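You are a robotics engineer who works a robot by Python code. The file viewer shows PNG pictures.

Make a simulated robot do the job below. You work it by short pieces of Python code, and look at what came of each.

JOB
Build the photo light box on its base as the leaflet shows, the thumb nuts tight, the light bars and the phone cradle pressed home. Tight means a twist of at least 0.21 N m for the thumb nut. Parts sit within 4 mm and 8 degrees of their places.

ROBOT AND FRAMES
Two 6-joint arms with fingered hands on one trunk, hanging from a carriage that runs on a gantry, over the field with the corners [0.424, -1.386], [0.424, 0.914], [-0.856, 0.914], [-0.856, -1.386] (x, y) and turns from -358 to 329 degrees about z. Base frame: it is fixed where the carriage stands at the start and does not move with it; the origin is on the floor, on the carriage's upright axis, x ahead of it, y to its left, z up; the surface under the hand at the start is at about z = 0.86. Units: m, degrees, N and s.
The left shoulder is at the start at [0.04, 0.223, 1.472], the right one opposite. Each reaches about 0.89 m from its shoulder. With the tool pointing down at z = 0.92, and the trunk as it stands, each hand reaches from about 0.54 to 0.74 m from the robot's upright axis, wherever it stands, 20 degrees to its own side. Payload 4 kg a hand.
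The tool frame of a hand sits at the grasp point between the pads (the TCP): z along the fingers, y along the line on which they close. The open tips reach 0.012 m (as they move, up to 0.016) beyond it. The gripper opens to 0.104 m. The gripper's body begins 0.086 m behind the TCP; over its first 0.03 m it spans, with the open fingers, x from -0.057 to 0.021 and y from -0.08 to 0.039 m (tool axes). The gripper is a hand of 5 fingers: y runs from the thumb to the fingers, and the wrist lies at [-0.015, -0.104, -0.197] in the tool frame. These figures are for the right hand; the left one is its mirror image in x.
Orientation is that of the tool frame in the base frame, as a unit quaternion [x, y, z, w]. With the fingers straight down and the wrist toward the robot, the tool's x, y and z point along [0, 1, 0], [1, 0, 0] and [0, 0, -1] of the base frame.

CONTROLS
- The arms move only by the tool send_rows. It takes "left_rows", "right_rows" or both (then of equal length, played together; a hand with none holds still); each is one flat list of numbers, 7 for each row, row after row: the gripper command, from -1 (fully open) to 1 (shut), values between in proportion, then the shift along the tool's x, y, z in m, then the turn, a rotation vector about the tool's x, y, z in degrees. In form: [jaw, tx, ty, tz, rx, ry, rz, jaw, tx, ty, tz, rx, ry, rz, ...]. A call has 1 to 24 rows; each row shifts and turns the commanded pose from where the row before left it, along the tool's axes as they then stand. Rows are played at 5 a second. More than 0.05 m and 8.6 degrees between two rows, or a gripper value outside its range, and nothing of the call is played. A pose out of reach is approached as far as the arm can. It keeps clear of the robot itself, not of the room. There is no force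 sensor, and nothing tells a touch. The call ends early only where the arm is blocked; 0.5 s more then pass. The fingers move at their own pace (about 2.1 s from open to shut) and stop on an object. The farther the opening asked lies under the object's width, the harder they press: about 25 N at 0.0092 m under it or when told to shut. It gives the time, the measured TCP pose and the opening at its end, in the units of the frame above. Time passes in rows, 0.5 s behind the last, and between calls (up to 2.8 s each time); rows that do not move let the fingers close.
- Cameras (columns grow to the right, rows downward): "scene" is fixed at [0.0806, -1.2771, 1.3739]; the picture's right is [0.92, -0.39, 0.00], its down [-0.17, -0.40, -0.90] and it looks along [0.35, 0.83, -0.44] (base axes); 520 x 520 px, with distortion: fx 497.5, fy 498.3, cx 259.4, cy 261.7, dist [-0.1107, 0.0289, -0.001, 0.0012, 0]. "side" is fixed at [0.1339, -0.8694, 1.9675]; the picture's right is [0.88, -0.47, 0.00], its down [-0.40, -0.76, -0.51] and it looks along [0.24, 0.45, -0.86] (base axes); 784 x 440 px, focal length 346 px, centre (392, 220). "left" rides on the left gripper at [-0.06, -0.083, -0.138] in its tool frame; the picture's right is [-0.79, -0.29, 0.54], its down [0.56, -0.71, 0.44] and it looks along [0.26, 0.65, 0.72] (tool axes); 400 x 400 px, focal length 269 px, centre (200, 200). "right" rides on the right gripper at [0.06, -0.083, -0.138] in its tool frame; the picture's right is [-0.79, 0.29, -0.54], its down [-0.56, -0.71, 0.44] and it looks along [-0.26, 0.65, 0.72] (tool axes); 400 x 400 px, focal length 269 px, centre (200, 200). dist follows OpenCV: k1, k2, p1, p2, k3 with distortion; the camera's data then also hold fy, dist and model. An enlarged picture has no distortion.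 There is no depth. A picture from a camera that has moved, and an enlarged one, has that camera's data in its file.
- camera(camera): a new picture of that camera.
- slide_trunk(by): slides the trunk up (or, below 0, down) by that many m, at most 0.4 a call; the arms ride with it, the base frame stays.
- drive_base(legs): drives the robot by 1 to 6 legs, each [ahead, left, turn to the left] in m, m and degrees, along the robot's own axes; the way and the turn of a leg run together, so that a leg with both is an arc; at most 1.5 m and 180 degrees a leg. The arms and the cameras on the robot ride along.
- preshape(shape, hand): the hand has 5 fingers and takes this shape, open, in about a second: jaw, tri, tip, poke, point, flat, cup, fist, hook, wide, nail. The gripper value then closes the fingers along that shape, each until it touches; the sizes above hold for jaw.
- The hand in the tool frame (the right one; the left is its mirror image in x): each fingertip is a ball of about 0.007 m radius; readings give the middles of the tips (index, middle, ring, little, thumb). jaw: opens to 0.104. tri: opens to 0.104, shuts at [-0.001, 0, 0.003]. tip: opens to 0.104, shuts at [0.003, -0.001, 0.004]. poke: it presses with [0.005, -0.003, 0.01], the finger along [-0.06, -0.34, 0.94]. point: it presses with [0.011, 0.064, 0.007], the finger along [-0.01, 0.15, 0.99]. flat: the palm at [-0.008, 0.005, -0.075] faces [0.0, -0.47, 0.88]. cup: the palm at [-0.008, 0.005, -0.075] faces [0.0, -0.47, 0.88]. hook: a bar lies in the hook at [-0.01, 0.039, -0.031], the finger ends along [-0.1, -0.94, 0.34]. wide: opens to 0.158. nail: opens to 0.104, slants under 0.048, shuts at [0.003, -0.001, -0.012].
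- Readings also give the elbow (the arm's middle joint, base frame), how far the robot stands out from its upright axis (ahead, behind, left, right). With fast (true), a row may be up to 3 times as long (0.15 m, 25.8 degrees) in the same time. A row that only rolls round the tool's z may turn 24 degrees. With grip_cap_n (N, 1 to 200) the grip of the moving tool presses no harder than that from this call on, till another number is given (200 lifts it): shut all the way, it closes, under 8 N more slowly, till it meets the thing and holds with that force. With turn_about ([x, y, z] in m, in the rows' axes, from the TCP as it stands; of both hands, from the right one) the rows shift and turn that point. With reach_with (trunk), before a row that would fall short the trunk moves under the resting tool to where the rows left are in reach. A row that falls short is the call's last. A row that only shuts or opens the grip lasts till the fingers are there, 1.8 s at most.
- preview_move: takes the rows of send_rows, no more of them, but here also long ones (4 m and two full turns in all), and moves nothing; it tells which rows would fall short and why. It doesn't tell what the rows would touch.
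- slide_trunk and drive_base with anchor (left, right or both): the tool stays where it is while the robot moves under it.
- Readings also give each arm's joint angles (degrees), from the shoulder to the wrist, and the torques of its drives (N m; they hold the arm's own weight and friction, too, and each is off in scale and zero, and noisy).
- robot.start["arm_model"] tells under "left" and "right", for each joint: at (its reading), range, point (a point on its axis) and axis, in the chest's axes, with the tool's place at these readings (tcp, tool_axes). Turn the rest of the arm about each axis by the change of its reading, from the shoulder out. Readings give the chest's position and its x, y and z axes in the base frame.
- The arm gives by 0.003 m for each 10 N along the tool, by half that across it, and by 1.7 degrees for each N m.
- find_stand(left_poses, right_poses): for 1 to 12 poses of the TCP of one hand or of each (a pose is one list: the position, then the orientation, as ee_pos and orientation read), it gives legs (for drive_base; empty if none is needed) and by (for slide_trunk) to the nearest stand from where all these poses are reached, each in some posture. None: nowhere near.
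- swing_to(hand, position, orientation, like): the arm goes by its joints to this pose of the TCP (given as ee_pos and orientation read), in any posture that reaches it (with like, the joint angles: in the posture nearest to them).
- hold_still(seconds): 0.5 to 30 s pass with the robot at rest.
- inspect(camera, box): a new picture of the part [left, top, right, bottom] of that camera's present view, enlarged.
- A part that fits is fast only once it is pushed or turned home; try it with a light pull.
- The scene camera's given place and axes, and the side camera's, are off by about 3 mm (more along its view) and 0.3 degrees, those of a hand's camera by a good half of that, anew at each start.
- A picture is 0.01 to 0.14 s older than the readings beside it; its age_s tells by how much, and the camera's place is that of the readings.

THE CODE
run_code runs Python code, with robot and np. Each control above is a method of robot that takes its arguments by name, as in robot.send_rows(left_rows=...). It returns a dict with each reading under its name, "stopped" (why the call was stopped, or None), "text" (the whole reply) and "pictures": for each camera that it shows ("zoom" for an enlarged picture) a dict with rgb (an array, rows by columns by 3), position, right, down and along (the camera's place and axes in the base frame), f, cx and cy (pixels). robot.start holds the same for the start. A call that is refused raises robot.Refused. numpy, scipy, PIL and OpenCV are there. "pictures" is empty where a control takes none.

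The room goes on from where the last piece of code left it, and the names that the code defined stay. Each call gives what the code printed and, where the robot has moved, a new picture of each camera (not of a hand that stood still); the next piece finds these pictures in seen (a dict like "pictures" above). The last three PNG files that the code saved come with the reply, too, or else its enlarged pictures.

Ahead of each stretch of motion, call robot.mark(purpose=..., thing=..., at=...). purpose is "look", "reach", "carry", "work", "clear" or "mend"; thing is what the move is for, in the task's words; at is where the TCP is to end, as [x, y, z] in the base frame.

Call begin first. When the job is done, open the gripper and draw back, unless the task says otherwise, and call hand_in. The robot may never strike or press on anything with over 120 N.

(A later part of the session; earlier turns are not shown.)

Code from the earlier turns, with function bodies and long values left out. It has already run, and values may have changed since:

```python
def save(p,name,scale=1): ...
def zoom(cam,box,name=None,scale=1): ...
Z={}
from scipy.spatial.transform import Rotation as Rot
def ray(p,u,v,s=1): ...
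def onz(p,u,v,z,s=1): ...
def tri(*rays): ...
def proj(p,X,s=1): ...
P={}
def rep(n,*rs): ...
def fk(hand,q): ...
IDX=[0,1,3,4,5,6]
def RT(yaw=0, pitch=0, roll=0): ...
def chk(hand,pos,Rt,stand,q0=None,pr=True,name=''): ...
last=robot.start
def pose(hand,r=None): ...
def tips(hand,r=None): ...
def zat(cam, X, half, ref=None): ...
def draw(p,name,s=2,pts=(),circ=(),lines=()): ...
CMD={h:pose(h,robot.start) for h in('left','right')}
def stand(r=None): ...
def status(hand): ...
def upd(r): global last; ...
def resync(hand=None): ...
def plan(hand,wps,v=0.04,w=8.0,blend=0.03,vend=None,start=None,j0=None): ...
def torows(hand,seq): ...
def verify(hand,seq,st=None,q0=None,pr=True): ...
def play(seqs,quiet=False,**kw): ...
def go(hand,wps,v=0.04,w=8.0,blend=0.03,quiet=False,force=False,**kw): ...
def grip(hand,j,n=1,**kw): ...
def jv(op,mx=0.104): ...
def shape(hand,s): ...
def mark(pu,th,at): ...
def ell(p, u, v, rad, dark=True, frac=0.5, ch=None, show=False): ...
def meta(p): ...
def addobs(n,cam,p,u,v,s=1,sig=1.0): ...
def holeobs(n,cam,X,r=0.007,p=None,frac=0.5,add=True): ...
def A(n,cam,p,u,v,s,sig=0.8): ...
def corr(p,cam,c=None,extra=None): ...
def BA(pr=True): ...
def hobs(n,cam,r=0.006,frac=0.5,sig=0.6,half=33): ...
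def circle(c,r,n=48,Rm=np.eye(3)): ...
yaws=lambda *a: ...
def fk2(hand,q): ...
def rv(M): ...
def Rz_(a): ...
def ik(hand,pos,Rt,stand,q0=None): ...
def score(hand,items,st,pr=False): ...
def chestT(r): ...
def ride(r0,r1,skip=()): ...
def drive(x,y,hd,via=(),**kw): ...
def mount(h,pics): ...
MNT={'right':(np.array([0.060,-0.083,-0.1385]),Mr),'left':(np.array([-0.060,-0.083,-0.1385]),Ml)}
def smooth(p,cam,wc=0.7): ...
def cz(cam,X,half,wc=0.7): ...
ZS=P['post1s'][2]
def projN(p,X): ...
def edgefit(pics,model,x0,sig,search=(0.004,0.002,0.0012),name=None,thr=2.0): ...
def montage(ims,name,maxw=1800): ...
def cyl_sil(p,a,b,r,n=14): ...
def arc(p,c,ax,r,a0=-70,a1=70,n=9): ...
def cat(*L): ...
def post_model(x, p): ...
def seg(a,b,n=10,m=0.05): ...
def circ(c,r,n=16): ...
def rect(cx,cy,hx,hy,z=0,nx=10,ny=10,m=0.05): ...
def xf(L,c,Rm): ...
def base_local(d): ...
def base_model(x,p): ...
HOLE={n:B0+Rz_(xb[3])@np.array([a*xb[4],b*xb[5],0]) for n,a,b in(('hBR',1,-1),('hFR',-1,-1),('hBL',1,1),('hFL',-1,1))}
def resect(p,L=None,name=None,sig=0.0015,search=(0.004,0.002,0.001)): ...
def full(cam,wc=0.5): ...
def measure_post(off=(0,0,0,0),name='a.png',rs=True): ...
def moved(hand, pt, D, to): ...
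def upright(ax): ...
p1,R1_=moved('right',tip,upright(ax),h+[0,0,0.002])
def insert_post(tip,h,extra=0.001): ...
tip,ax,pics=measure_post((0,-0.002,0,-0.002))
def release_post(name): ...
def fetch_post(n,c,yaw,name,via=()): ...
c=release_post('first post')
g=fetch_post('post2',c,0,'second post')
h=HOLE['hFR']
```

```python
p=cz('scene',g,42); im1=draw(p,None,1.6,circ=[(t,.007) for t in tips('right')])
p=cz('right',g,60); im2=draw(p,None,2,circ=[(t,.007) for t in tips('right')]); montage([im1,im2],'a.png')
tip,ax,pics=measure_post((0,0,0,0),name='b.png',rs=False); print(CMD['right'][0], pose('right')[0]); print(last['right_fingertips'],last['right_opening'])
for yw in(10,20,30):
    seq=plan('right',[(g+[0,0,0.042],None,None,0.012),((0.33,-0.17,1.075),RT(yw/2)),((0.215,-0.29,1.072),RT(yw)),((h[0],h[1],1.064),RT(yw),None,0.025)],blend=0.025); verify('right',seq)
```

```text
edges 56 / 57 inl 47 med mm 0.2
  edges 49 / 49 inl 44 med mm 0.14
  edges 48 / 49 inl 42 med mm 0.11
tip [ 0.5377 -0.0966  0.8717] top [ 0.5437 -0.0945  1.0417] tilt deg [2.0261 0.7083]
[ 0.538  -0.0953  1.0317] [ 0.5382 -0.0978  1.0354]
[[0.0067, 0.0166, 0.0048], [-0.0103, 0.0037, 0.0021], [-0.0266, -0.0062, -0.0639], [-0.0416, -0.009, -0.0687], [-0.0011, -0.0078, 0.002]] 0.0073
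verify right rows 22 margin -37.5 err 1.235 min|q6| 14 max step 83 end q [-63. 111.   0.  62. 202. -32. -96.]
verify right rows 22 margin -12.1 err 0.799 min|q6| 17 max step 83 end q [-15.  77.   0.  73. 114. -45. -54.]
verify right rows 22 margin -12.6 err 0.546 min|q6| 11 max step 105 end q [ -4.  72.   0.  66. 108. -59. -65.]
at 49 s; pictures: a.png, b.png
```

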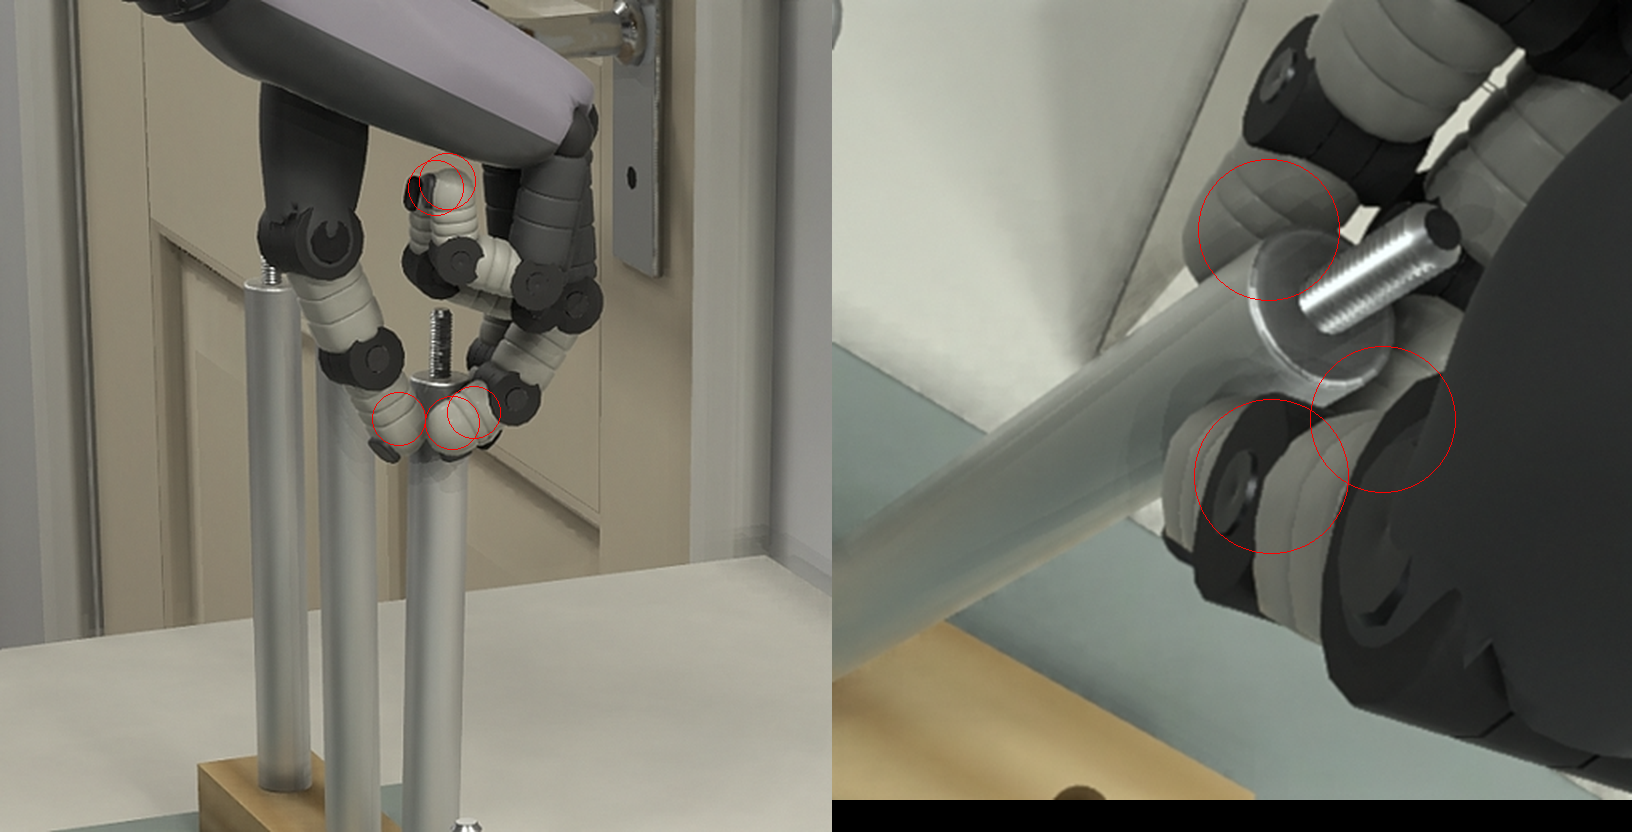

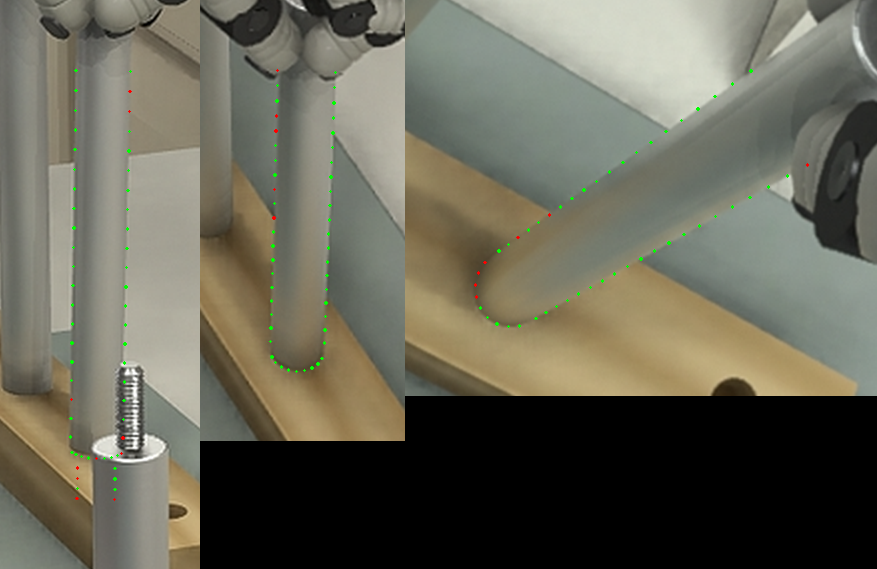

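```python
st=stand()
def cond(hand,q):
    a,b,pts,axs=fk2(hand,q); J=np.vstack([np.cross(axs,a-pts).T*3,axs.T])[:,IDX]; return np.linalg.svd(J)[1][-1]
for zc in(1.472,1.54):
  for yw in(-60,-40,-20,0,20,40):
    out=[]
    for p_ in[(0.33,-0.17,1.07),(0.23,-0.25,1.07),(0.2076,-0.247,1.065),(0.215,-0.36,1.07),(0.2076,-0.477,1.065),(0.2076,-0.477,1.09),(0.30,-0.36,1.11),(0.30,-0.47,1.07),(0.36,-0.39,1.08)]:
        q,e,mg=chk('right',p_,RT(yw),(st[0],st[1],st[2],zc),pr=False); out.append(f"{mg:4.0f}/{cond('right',q):.2f}" if e<0.01 else '   --    ')
    print(zc,yw,' '.join(out))
```

```text
1.472 -60   23/0.45   20/0.30   20/0.27   32/0.17   41/0.09    --       25/0.29   44/0.28   36/0.34
1.472 -40   29/0.41   23/0.24   20/0.21   29/0.01    --        --       38/0.24   55/0.25   44/0.33
1.472 -20   33/0.38   22/0.18   19/0.14    --        --        --       41/0.19   63/0.22   51/0.30
1.472 0   34/0.35   23/0.11   23/0.00    --        --        --       44/0.17   61/0.19   52/0.27
1.472 20   36/0.34   27/0.06    --        --       50/0.11   36/0.06   51/0.18   47/0.15   45/0.22
1.472 40   35/0.34   32/0.12    --       42/0.07   42/0.13   43/0.12   42/0.20    --       33/0.14
1.54 -60   24/0.45   32/0.38   32/0.37   42/0.31   54/0.26   51/0.21   35/0.36   54/0.29   47/0.33
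1.54 -40   28/0.44   34/0.35   31/0.33   41/0.26   47/0.21   42/0.15   46/0.33   63/0.27   55/0.33
1.54 -20   34/0.43   32/0.31   30/0.29   40/0.20   45/0.16   38/0.11   49/0.29   66/0.23   60/0.30
1.54 0   41/0.42   33/0.28   30/0.25   38/0.16   50/0.17   44/0.14   52/0.26   57/0.18   59/0.25
1.54 20   45/0.41   35/0.26   33/0.23   44/0.18   60/0.16   60/0.15   58/0.24   34/0.08   51/0.18
1.54 40   41/0.39   41/0.25   38/0.23   55/0.20   39/0.09   40/0.12   43/0.22    --        --
at 49 s; pictures: none, as the robot has not moved
```

```python
for zc in(1.50,1.515,1.53):
    s2=(st[0],st[1],st[2],zc); print(zc)
    for n,p_,yw in[('p4',(.5372,.0184,1.032),0),('p4',(.5372,.0184,1.032),10),('p3',(.5372,-.039,1.032),0),('hFR',(.2076,-.477,1.037),-40),('hFR',(.2076,-.477,1.095),-40),('hFR',(.2076,-.477,1.095),-50),('hFL',(.2076,-.247,1.095),-30),('hBL',(.397,-.247,1.037),0)]:
        q,e,mg=chk('right',p_,RT(yw),s2,pr=False); print('  ',n,yw,round(e,2),round(mg),round(cond('right',q),2),np.round(q))
```

```text
1.5
   p4 0 0.0 14 0.2 [ 45.  -9.   0.  39. -12. -48.   9.]
   p4 10 0.0 16 0.2 [ 46.  -7.   0.  40.  -1. -49.  -6.]
   p3 0 0.0 20 0.21 [ 45.  -3.   0.  41.  -4. -49.   3.]
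   hFR -40 0.0 45 0.18 [-21.  61.   0.  87.  29. -41.  57.]
   hFR -40 0.48 16 0.06 [-50.  92.   0.  96.  32. -24.  92.]
   hFR -50 0.04 43 0.12 [-23.  68.   0.  96.  32. -52.  71.]
   hFL -30 0.0 19 0.18 [-21.  43.   0. 125.  10. -74.  56.]
   hBL 0 0.0 47 0.38 [ 18.  24.   0.  81.  26. -63.  -4.]
1.515
   p4 0 0.0 15 0.17 [ 46.  -8.   0.  35. -12. -44.  10.]
   p4 10 0.0 16 0.16 [ 47.  -7.   0.  35.  -1. -46.  -6.]
   p3 0 0.0 20 0.18 [ 46.  -3.   0.  37.  -5. -46.   4.]
   hFR -40 0.0 48 0.21 [-18.  58.   0.  84.  28. -42.  54.]
   hFR -40 0.03 20 0.02 [-46.  86.   0.  92.  26. -28.  91.]
   hFR -50 0.0 37 0.08 [-29.  72.   0.  94.  28. -47.  80.]
   hFL -30 0.0 21 0.2 [-20.  40.   0. 123.   8. -72.  54.]
   hBL 0 0.0 46 0.37 [ 18.  23.   0.  78.  26. -61.  -5.]
1.53
   p4 0 0.0 15 0.13 [ 48.  -8.   0.  29. -13. -40.  11.]
   p4 10 0.0 16 0.12 [ 49.  -7.   0.  29.  -1. -41.  -6.]
   p3 0 0.0 20 0.14 [ 47.  -3.   0.  31.  -5. -41.   4.]
   hFR -40 0.0 50 0.23 [-16.  54.   0.  82.  27. -41.  51.]
   hFR -40 0.0 37 0.1 [-29.  71.   0.  91.  30. -39.  68.]
   hFR -50 0.0 42 0.14 [-24.  66.   0.  92.  26. -49.  73.]
   hFL -30 0.0 24 0.23 [-20.  37.   0. 120.   6. -70.  52.]
   hBL 0 0.0 46 0.36 [ 19.  23.   0.  76.  25. -58.  -6.]
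at 49 s; pictures: none, as the robot has not moved
```

```python
def best_pose(hand):
    # mean of the three noisy reports of where the hand is
    p,Rm=pose(hand); a,b,_,_=fk2(hand,np.array(last[hand+'_joint angles'])); c,M=chestT(last)
    cp=robot.camera(camera=hand)['pictures'][hand]; Mc=np.array([cp['right'],cp['down'],cp['along']]).T; Rc=Mc@MNT[hand][1].T
    Rb=Rot.from_matrix([Rm,Rc,M@b]).mean(weights=[1,1.5,0.5]).as_matrix(); ps=np.array([p,M@a+c,cp['position']-Rb@MNT[hand][0]])
    return ps.mean(0),Rb,ps
def sync(hand,k=0.7,pr=True):
    p,Rm,ps=best_pose(hand); cp,cR=CMD[hand]; d=Rot.from_matrix(Rm@cR.T).as_rotvec()
    if pr: print('sync',hand,np.round((ps-cp)*1e3,1).tolist(),np.round(np.degrees(d),2))
    CMD[hand]=(cp+(p-cp)*k,Rot.from_rotvec(d*k).as_matrix()@cR)
def slide(by,**kw):
    r0=last; r=upd(robot.slide_trunk(by=float(by),**kw)); a=kw.get('anchor'); ride(r0,r,skip=('left','right') if a=='both' else (a,)); print('stand',np.round(stand(),4),r['stopped'])
slide(0.058); sync('right'); print(last['right_fingertips'])
go('right',[((0.30,-0.20,1.085),RT(-25)),((0.222,-0.33,1.078),RT(-40)),((h[0],h[1],1.068),RT(-45),None,0.025)],blend=0.06); sync('right')
tip,ax,pics=measure_post((0.001,0,0.005,-0.001)); print(tip-h)
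```

```text
stand [-0.1801  0.196   0.0802  1.5308] None
sync right [[1.0, -1.0, 2.2], [-0.6, -1.9, 2.7], [0.1, -1.4, 2.1]] [-0.2  -0.15 -0.2 ]
[[0.0069, 0.0149, 0.004], [-0.0105, 0.0052, 0.003], [-0.0267, -0.005, -0.0666], [-0.0432, -0.0075, -0.0696], [-0.0018, -0.0098, 0.0017]]
verify right rows 18 margin 25.8 err 0.0 min|q6| 46 max step 12 end q [-20.  59.   0.  87.  26. -46.  62.]
right pos [ 0.2083 -0.477   1.0681] err mm [ 0.7 -0.1  0.1] rot err [0.12 0.3  0.28] open 0.0067 | stop None t 54.7
  q [-19.7, 60.1, 0.0, 87.3, 26.7, -45.6, 61.7] tq [5.73, 15.83, 0.15, 3.14, -1.3, 0.3, 0.01] chest [-0.1799, 0.1961, 1.5308]
sync right [[0.7, -0.1, 0.1], [-0.2, -1.1, 1.6], [0.6, -0.9, 1.9]] [0.2  0.23 0.31]
  edges 56 / 292 inl 51 med mm 0.12
  resect shift mm [ 1.35  0.02 -2.54]
  edges 57 / 57 inl 56 med mm 0.09
  edges 43 / 49 inl 37 med mm 0.17
  edges 45 / 49 inl 42 med mm 0.16
tip [ 0.2056 -0.4692  0.9064] top [ 0.213  -0.4781  1.0763] tilt deg [ 2.4809 -2.9753]
[-0.002   0.0076  0.009 ]
at 55 s; pictures: scene, right, left, side, b.png, a.png
```

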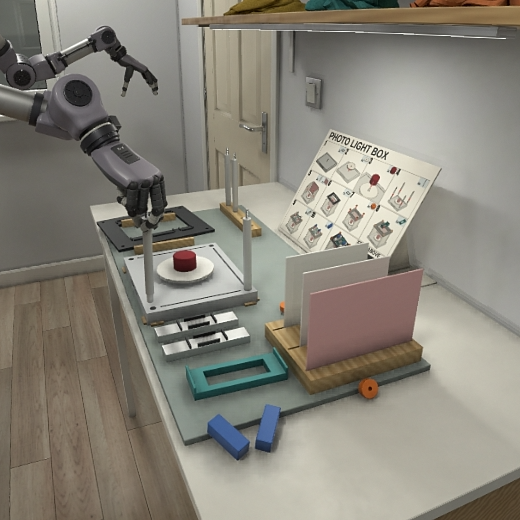

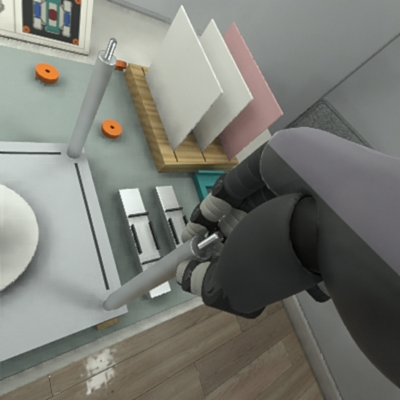

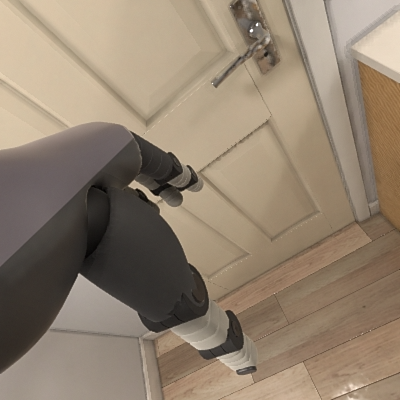

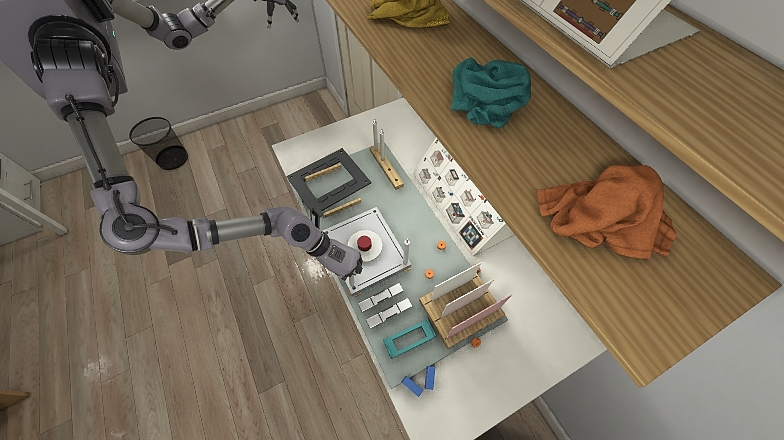

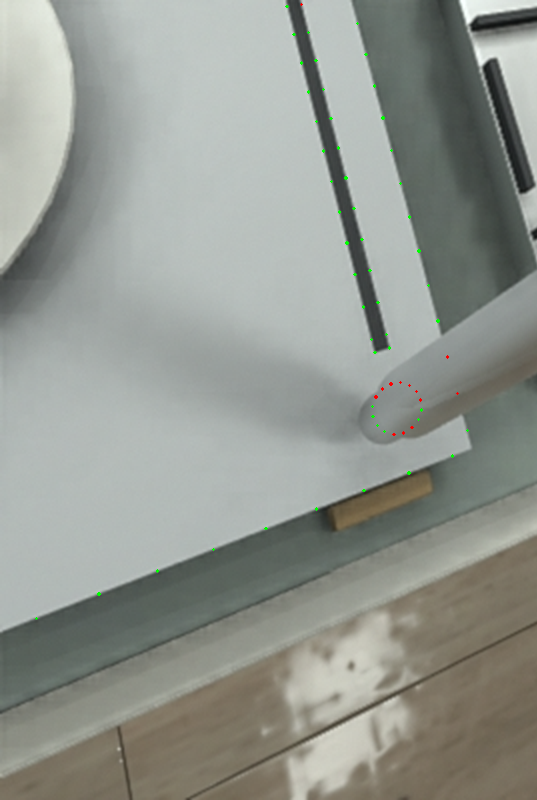

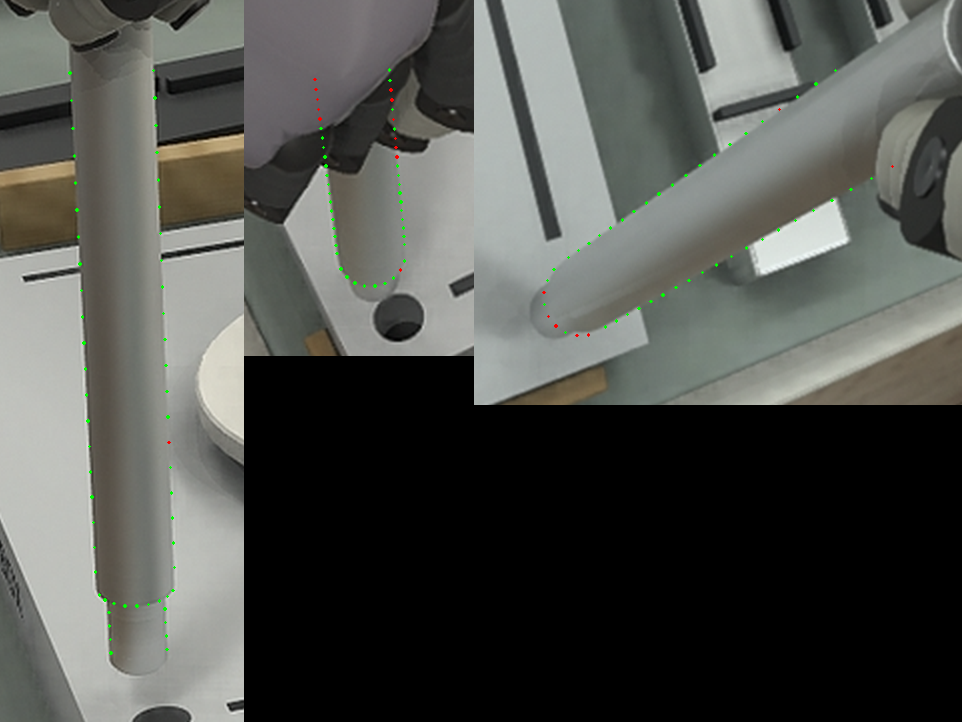

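```python
def align_post(tip,ax,h):
    c0=CMD['right'][0]; D=upright(ax); top=tip+ax*0.17
    p1,R1_=moved('right',tip,D,h+[0,0,0.0025]); go('right',[(p1,R1_)],v=0.005,w=2.5)
    o=(h-p1)[:2]; t,a,pics=measure_post((o[0],o[1],o[0],o[1])); print(t-h); return t,a,o
tip,ax,o=align_post(tip,ax,h)
```

```text
verify right rows 3 margin 43.5 err 0.0 min|q6| 42 max step 4 end q [-23.  59.   0.  88.  18. -42.  68.]
right pos [ 0.2034 -0.4772  1.0628] err mm [ 0.6 -0.7  0.3] rot err [ 0.47 -0.03  0.08] open 0.0054 | stop None t 55.8
  q [-22.8, 59.0, 0.0, 87.6, 18.8, -41.8, 68.0] tq [5.58, 15.14, 0.08, 3.11, -1.09, 0.34, -0.02] chest [-0.1799, 0.1961, 1.5308]
  edges 56 / 292 inl 55 med mm 0.09
  resect shift mm [ 1.97  0.52 -1.96]
  edges 57 / 57 inl 52 med mm 0.16
  edges 46 / 49 inl 28 med mm 0.31
  edges 44 / 49 inl 36 med mm 0.15
tip [ 0.212  -0.482   0.9004] top [ 0.208  -0.478   1.0704] tilt deg [-1.367   1.3489]
[ 0.0044 -0.0051  0.0031]
at 56 s; pictures: scene, right, side, b.png, a.png
```

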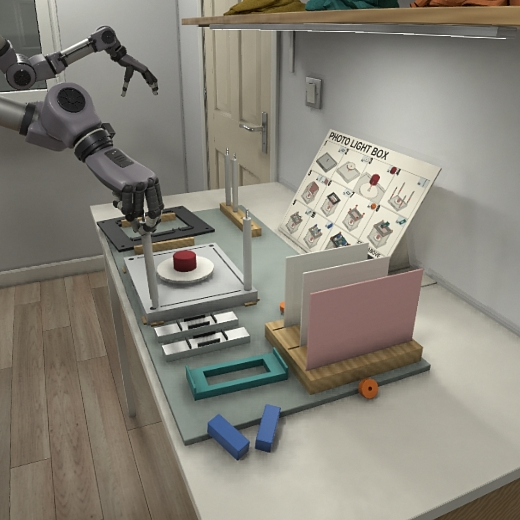

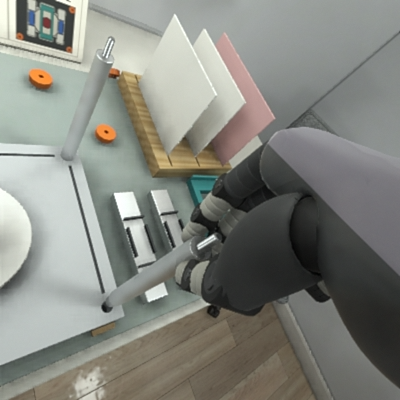

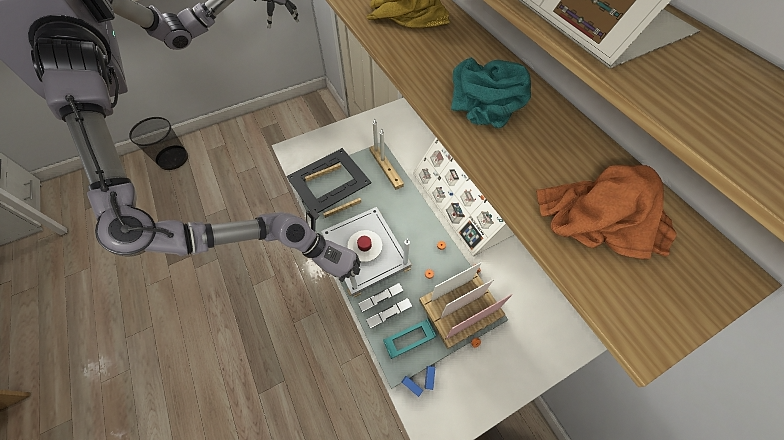

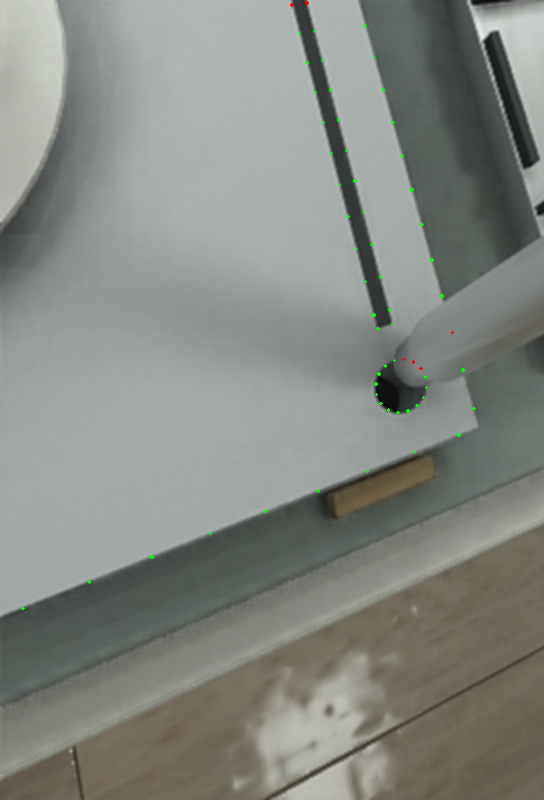

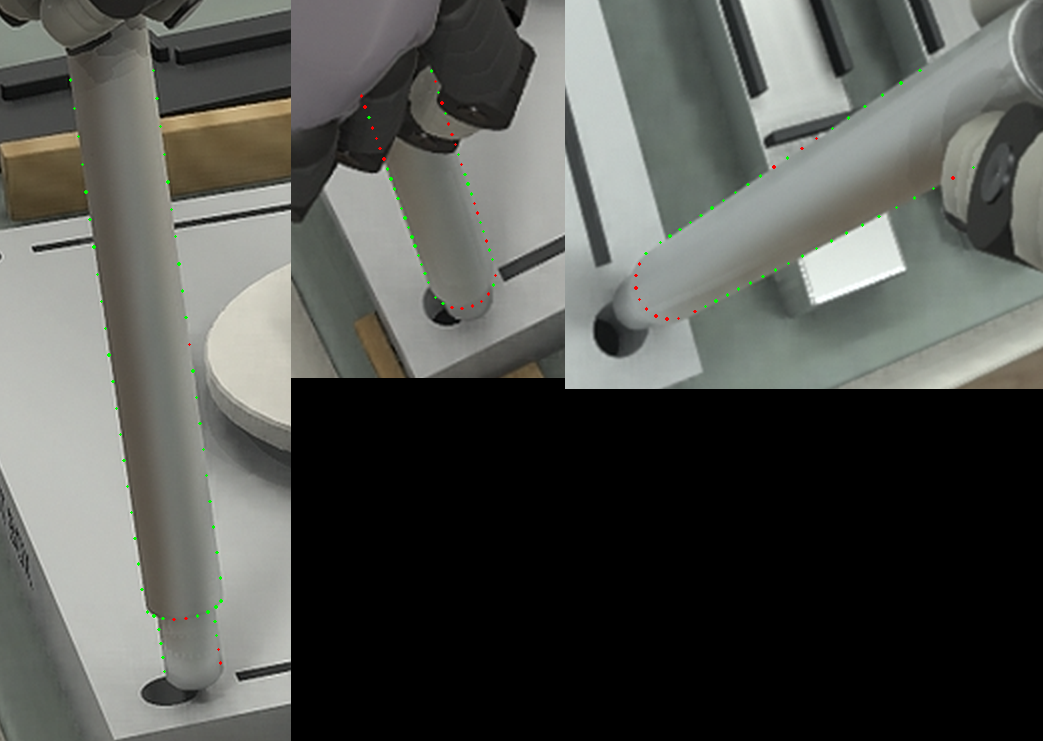

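```python
print(last['right_fingertips'],last['right_opening'])
D=upright(ax); D=Rot.from_rotvec(Rot.from_matrix(D).as_rotvec()*0.5).as_matrix()
p1,R1_=moved('right',tip,D,h+[0,0,0.0015]); go('right',[(p1,R1_)],v=0.003,w=2.5)
print(last['right_fingertips'],last['right_opening'])
o=(h-p1)[:2]; tip,ax,pics=measure_post((o[0],o[1],o[0]-.0015,o[1]+.0015)); print(tip-h)
```

```text
[[0.0069, 0.0149, 0.004], [-0.011, 0.0062, 0.0037], [-0.0267, -0.005, -0.0666], [-0.0432, -0.0075, -0.0696], [0.0008, -0.0101, 0.0034]] 0.0054
verify right rows 2 margin 43.1 err 0.0 min|q6| 43 max step 1 end q [-23.  59.   0.  88.  19. -43.  68.]
right pos [ 0.2011 -0.4729  1.0597] err mm [ 0.8  0.5 -1.3] rot err [ 0.08 -0.23 -0.04] open 0.0051 | stop None t 56.7
  q [-22.8, 58.6, 0.0, 88.0, 18.9, -42.5, 67.6] tq [4.94, 15.41, 0.19, 3.38, -1.16, 0.3, 0.0] chest [-0.1799, 0.1961, 1.5308]
[[0.0069, 0.0149, 0.004], [-0.011, 0.0062, 0.0037], [-0.0267, -0.005, -0.0666], [-0.0432, -0.0075, -0.0696], [0.0008, -0.0101, 0.0034]] 0.0051
  edges 54 / 292 inl 53 med mm 0.13
  resect shift mm [ 2.68 -0.2  -3.13]
  edges 57 / 57 inl 54 med mm 0.1
  edges 44 / 49 inl 30 med mm 0.25
  edges 48 / 49 inl 46 med mm 0.12
tip [ 0.2067 -0.4778  0.8972] top [ 0.2065 -0.4726  1.0672] tilt deg [-0.0608  1.7748]
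[-0.0009 -0.001  -0.0001]
at 57 s; pictures: scene, right, side, b.png, a.png
```

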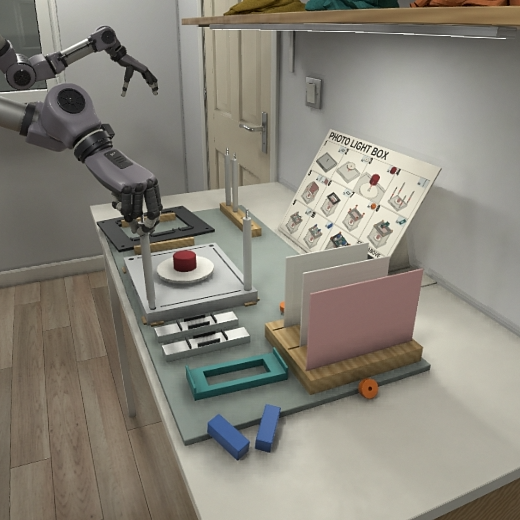

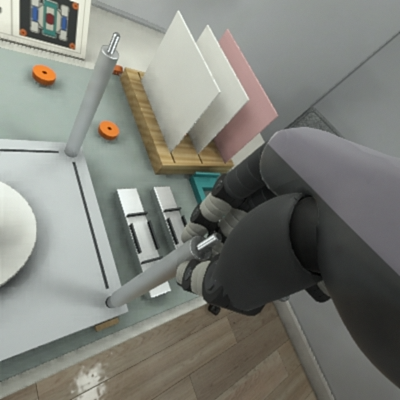

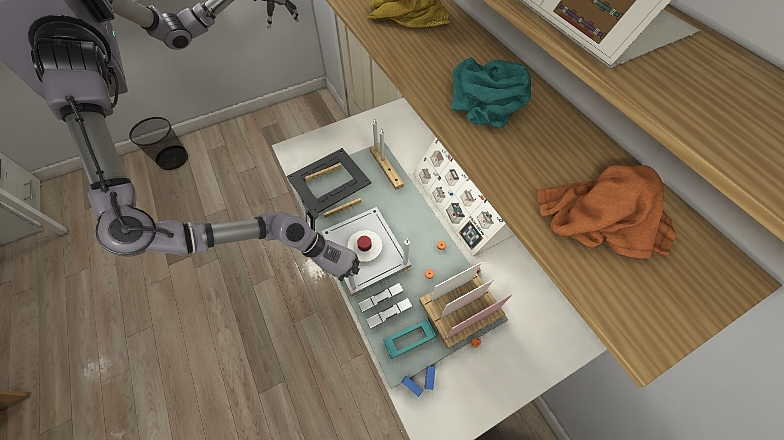

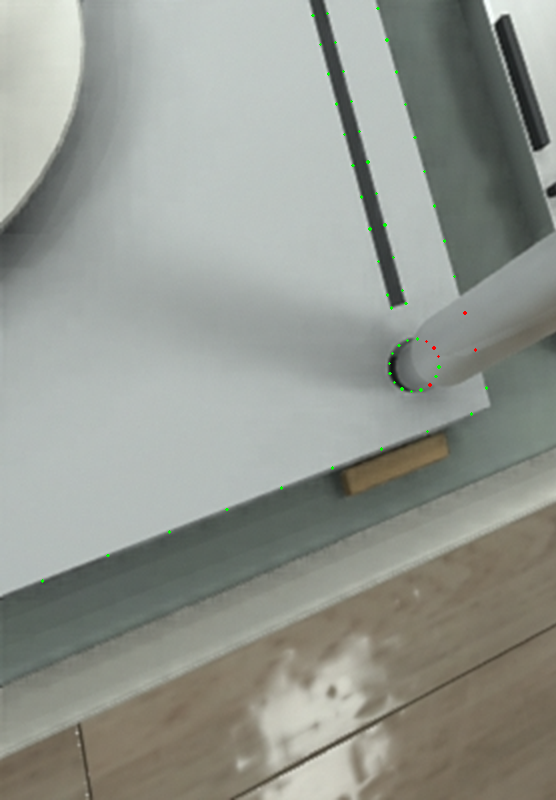

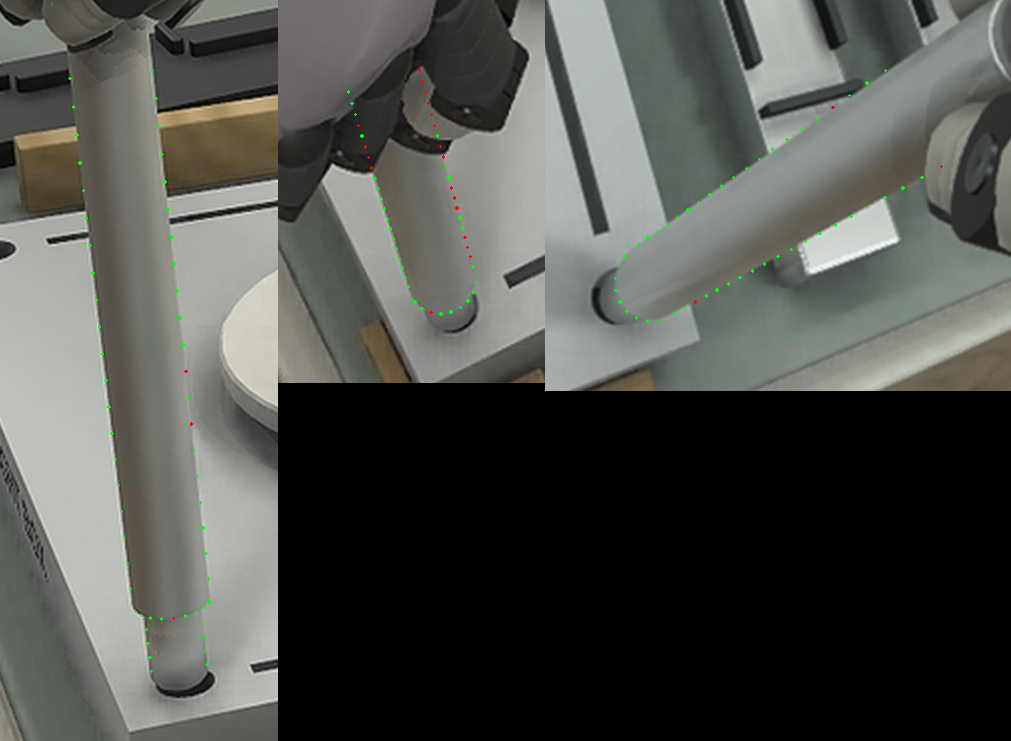

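```python
def insert_post(tip,ax,h,extra=0.001):
    c=CMD['right'][0]; top=tip+ax*0.158; dz=tip[2]+0.02-h[2]+extra; z0=tip[2]-h[2]
    c1=c+np.r_[(h-tip)[:2]*0.9,-max(z0,0)*0.7-0.0005]; c2=c+np.r_[(h-tip)[:2]*0.9,-z0-0.005]; c3=c+np.r_[(h-top)[:2],-z0-0.011]; c4=c+np.r_[(h-top)[:2],-dz]
    go('right',[(c1,None,None,0.002),(c2,),(c3,),(c4,)],v=0.005,blend=0.001)
insert_post(tip,ax,h)
o=(h-CMD['right'][0])[:2]; tip,ax,pics=measure_post((o[0],o[1],o[0],o[1])); print(tip-h)
```

```text
verify right rows 7 margin 43.4 err 0.0 min|q6| 42 max step 1 end q [-18.  54.   0.  84.  18. -42.  62.]
right pos [ 0.2033 -0.477   1.0397] err mm [ 1.9  0.3 -0.4] rot err [ 0.08 -0.23 -0.04] open 0.0007 | stop None t 58.6
  q [-18.5, 53.8, 0.0, 83.6, 17.9, -41.6, 62.1] tq [5.42, 14.9, 0.23, 3.78, -1.2, 0.41, 0.05] chest [-0.1799, 0.1961, 1.5308]
  edges 56 / 292 inl 51 med mm 0.16
  resect shift mm [ 2.4  -1.36 -3.83]
  edges 23 / 57 inl 12 med mm 0.29
  edges 37 / 49 inl 19 med mm 0.34
  edges 27 / 49 inl 17 med mm 0.28
tip [ 0.2042 -0.4776  0.8793] top [ 0.2099 -0.4752  1.0493] tilt deg [1.9285 0.8149]
[-0.0034 -0.0007 -0.018 ]
at 59 s; pictures: scene, right, side, b.png, a.png
```

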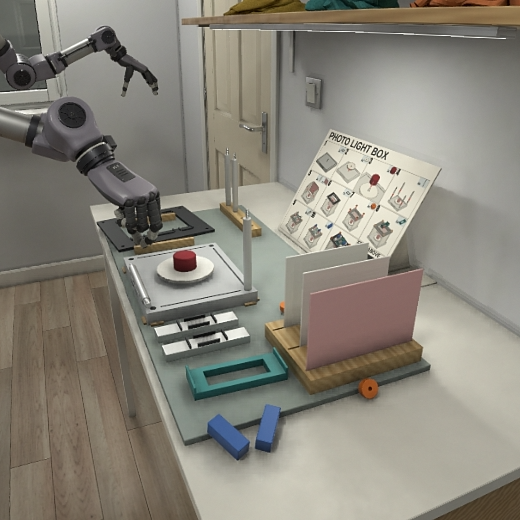

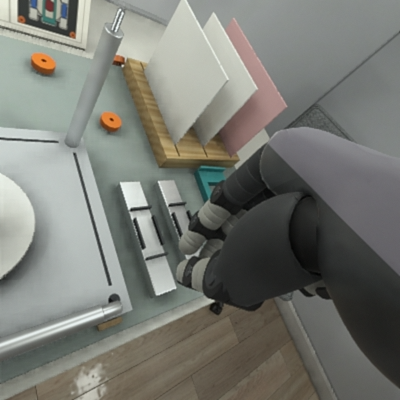

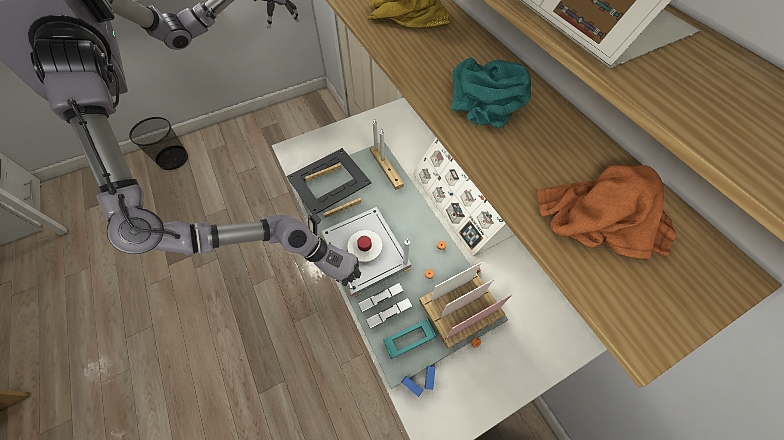

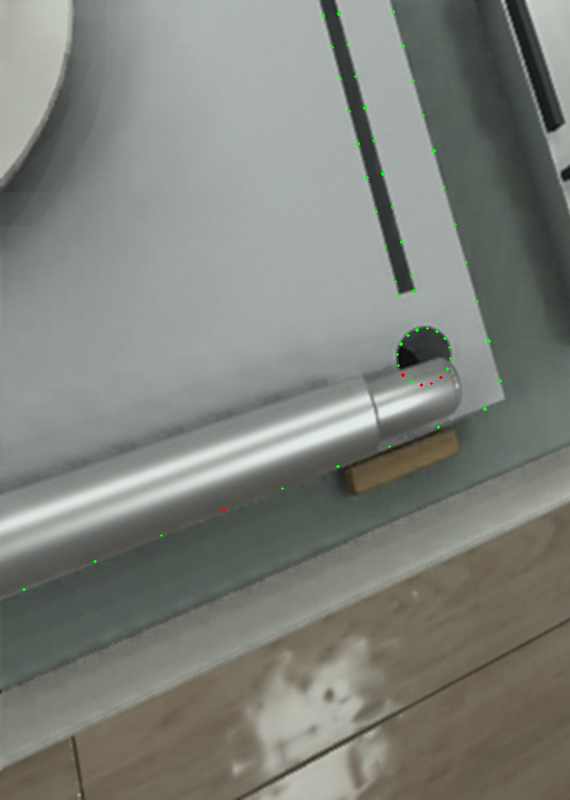

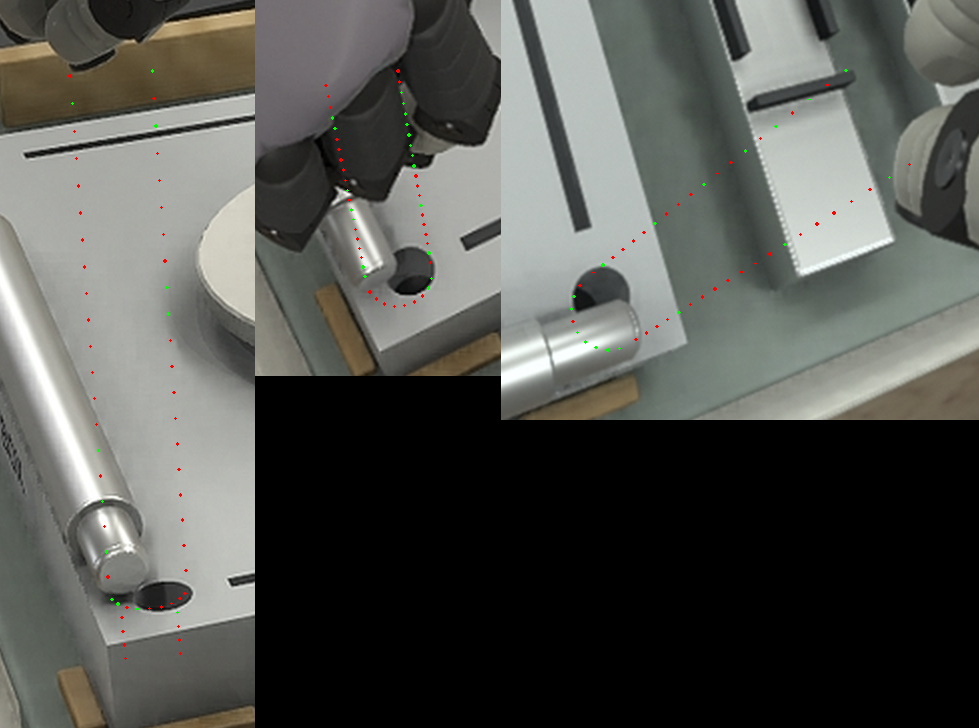

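```python
r=robot.camera(camera='scene'); print(r['text'][:200]); save(r['pictures']['scene'],'a.png',2)
r=robot.camera(camera='side'); save(r['pictures']['side'],'b.png',2)
r=robot.camera(camera='right'); save(r['pictures']['right'],'c.png',2)
```

```text
taken
at 59 s; pictures: a.png, b.png, c.png
```

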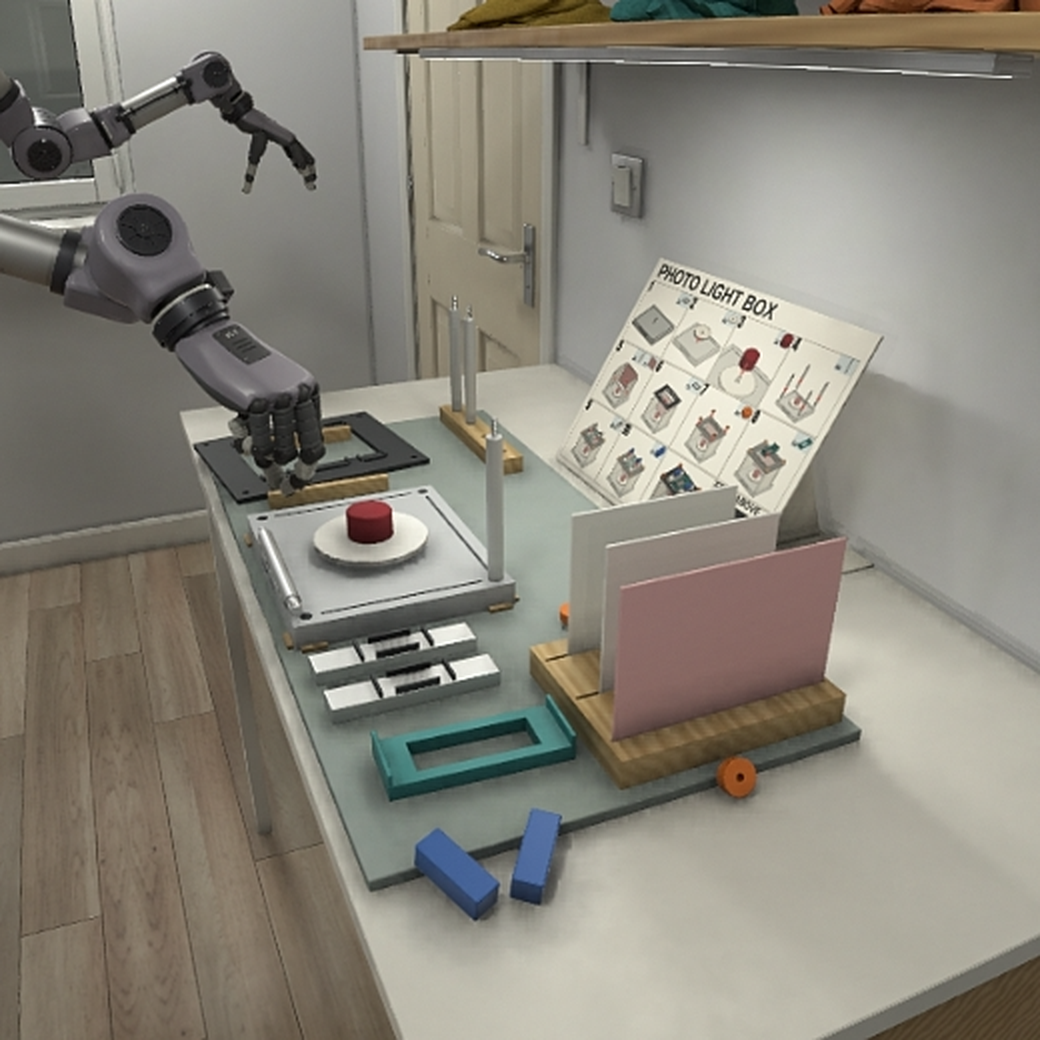

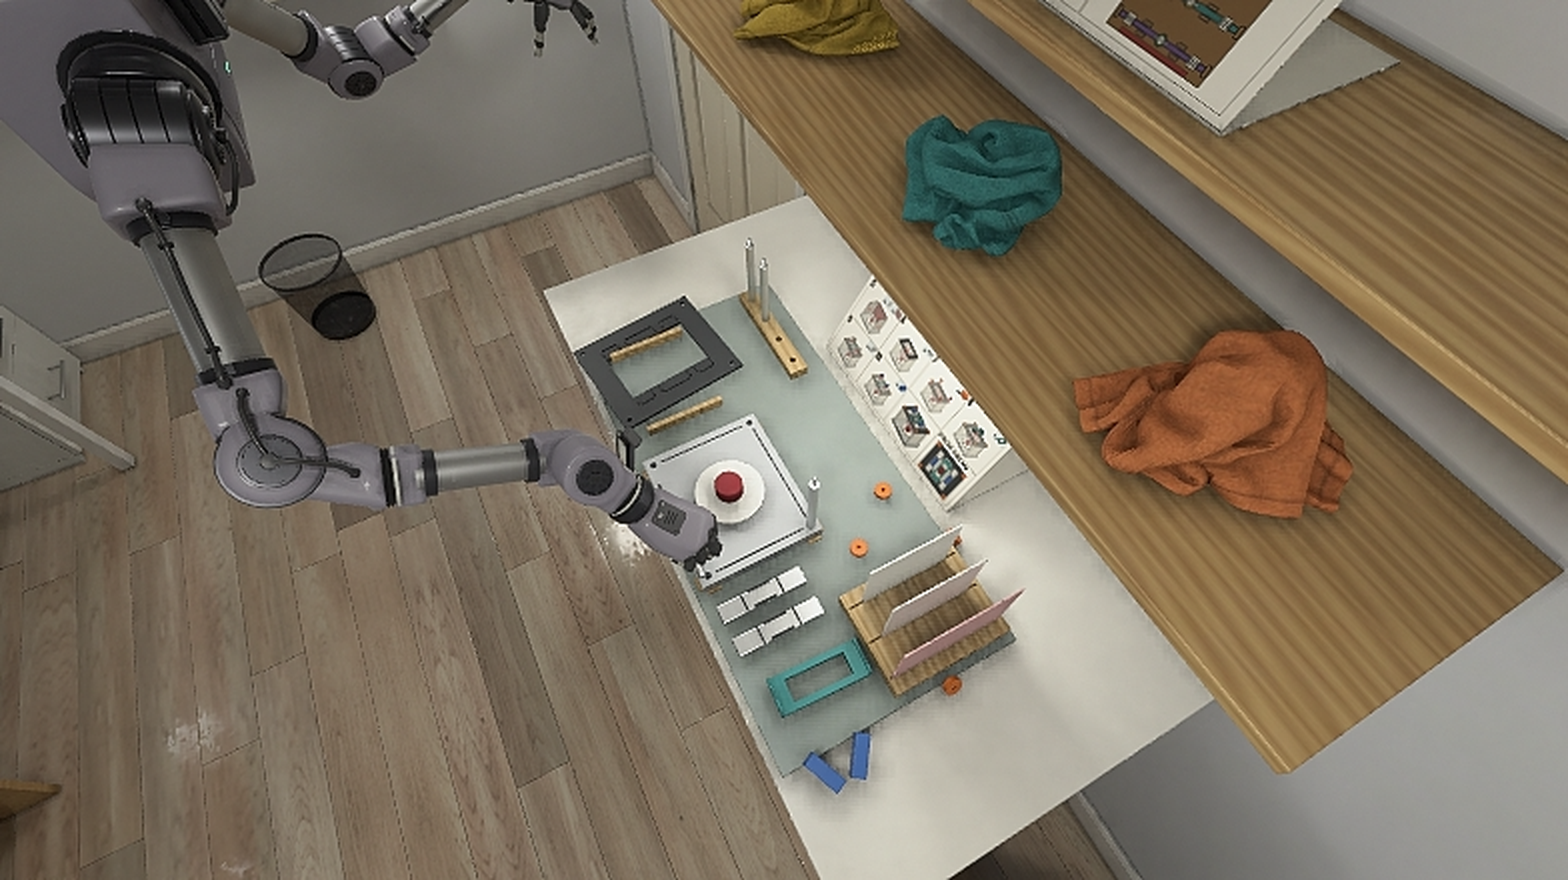

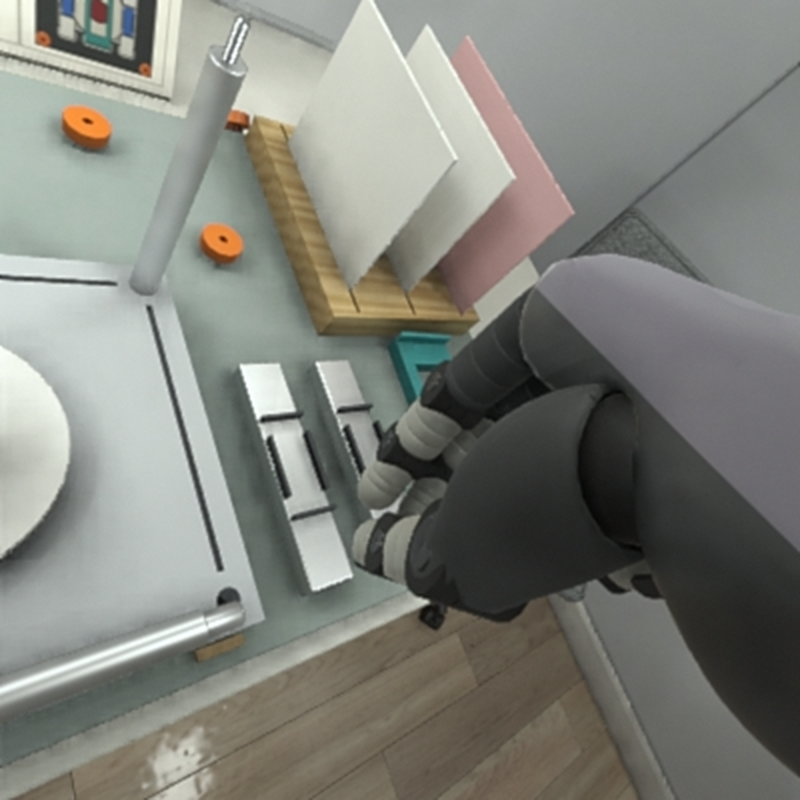

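```python
def virt(cam,X,half,L=None,names=('hBR','hFR','hBL','hFL','pin0'),wc=0.5):
    f=cz(cam,X,half,wc); f2=resect(f,L,sig=0.003,search=(0.005,0.003,0.0015,0.001))
    return f,f2
sync('right',1.0)
f,f2=virt('right',(0.21,-0.44,0.897),70); u,v=proj(f2,HOLE['hFR']); addobs('hFR','right',f['raw'],u,v,sig=1)
f,f2=virt('right',(0.38,-0.45,0.897),60); u,v=proj(f2,HOLE['hBR']); addobs('hBR','right',f['raw'],u,v,sig=1)
hobs('nut1','right',r=.0032); hobs('nut2','right',r=.0032)
p=cz('right',(0.45,-0.66,0.98),95,0.5); Z['r2']=p; draw(p,'a.png',2.5,pts=[P[n] for n in('p1a','p2a','p3a','p2b','p3b','rk1','rk2')])
p=cz('right',(0.29,-0.56,0.887),60,0.5); Z['r3']=p; draw(p,'b.png',2.5,pts=[P[n] for n in('b1a','b1d','b2b','b2c')])
p=cz('scene',(0.2,-0.38,0.905),42); Z['s2']=p; draw(p,'c.png',2)
```

```text
sync right [[1.9, 0.3, -0.4], [0.2, 0.3, -0.5], [1.8, 0.9, -0.5]] [ 0.02 -0.24  0.04]
  edges 45 / 292 inl 42 med mm 0.18
  resect shift mm [ 1.82 -2.65 -6.12]
  edges 59 / 292 inl 56 med mm 0.06
  resect shift mm [ 0.62 -0.36 -0.62]
nut1 right [199.6 203.9  35.3  17. ] shift mm [-0.27  0.78] dia mm 8.1
nut2 right [198.2 203.7  29.7  17.5] shift mm [-0.28  0.81] dia mm 7.2
at 59 s; pictures: a.png, b.png, c.png
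```

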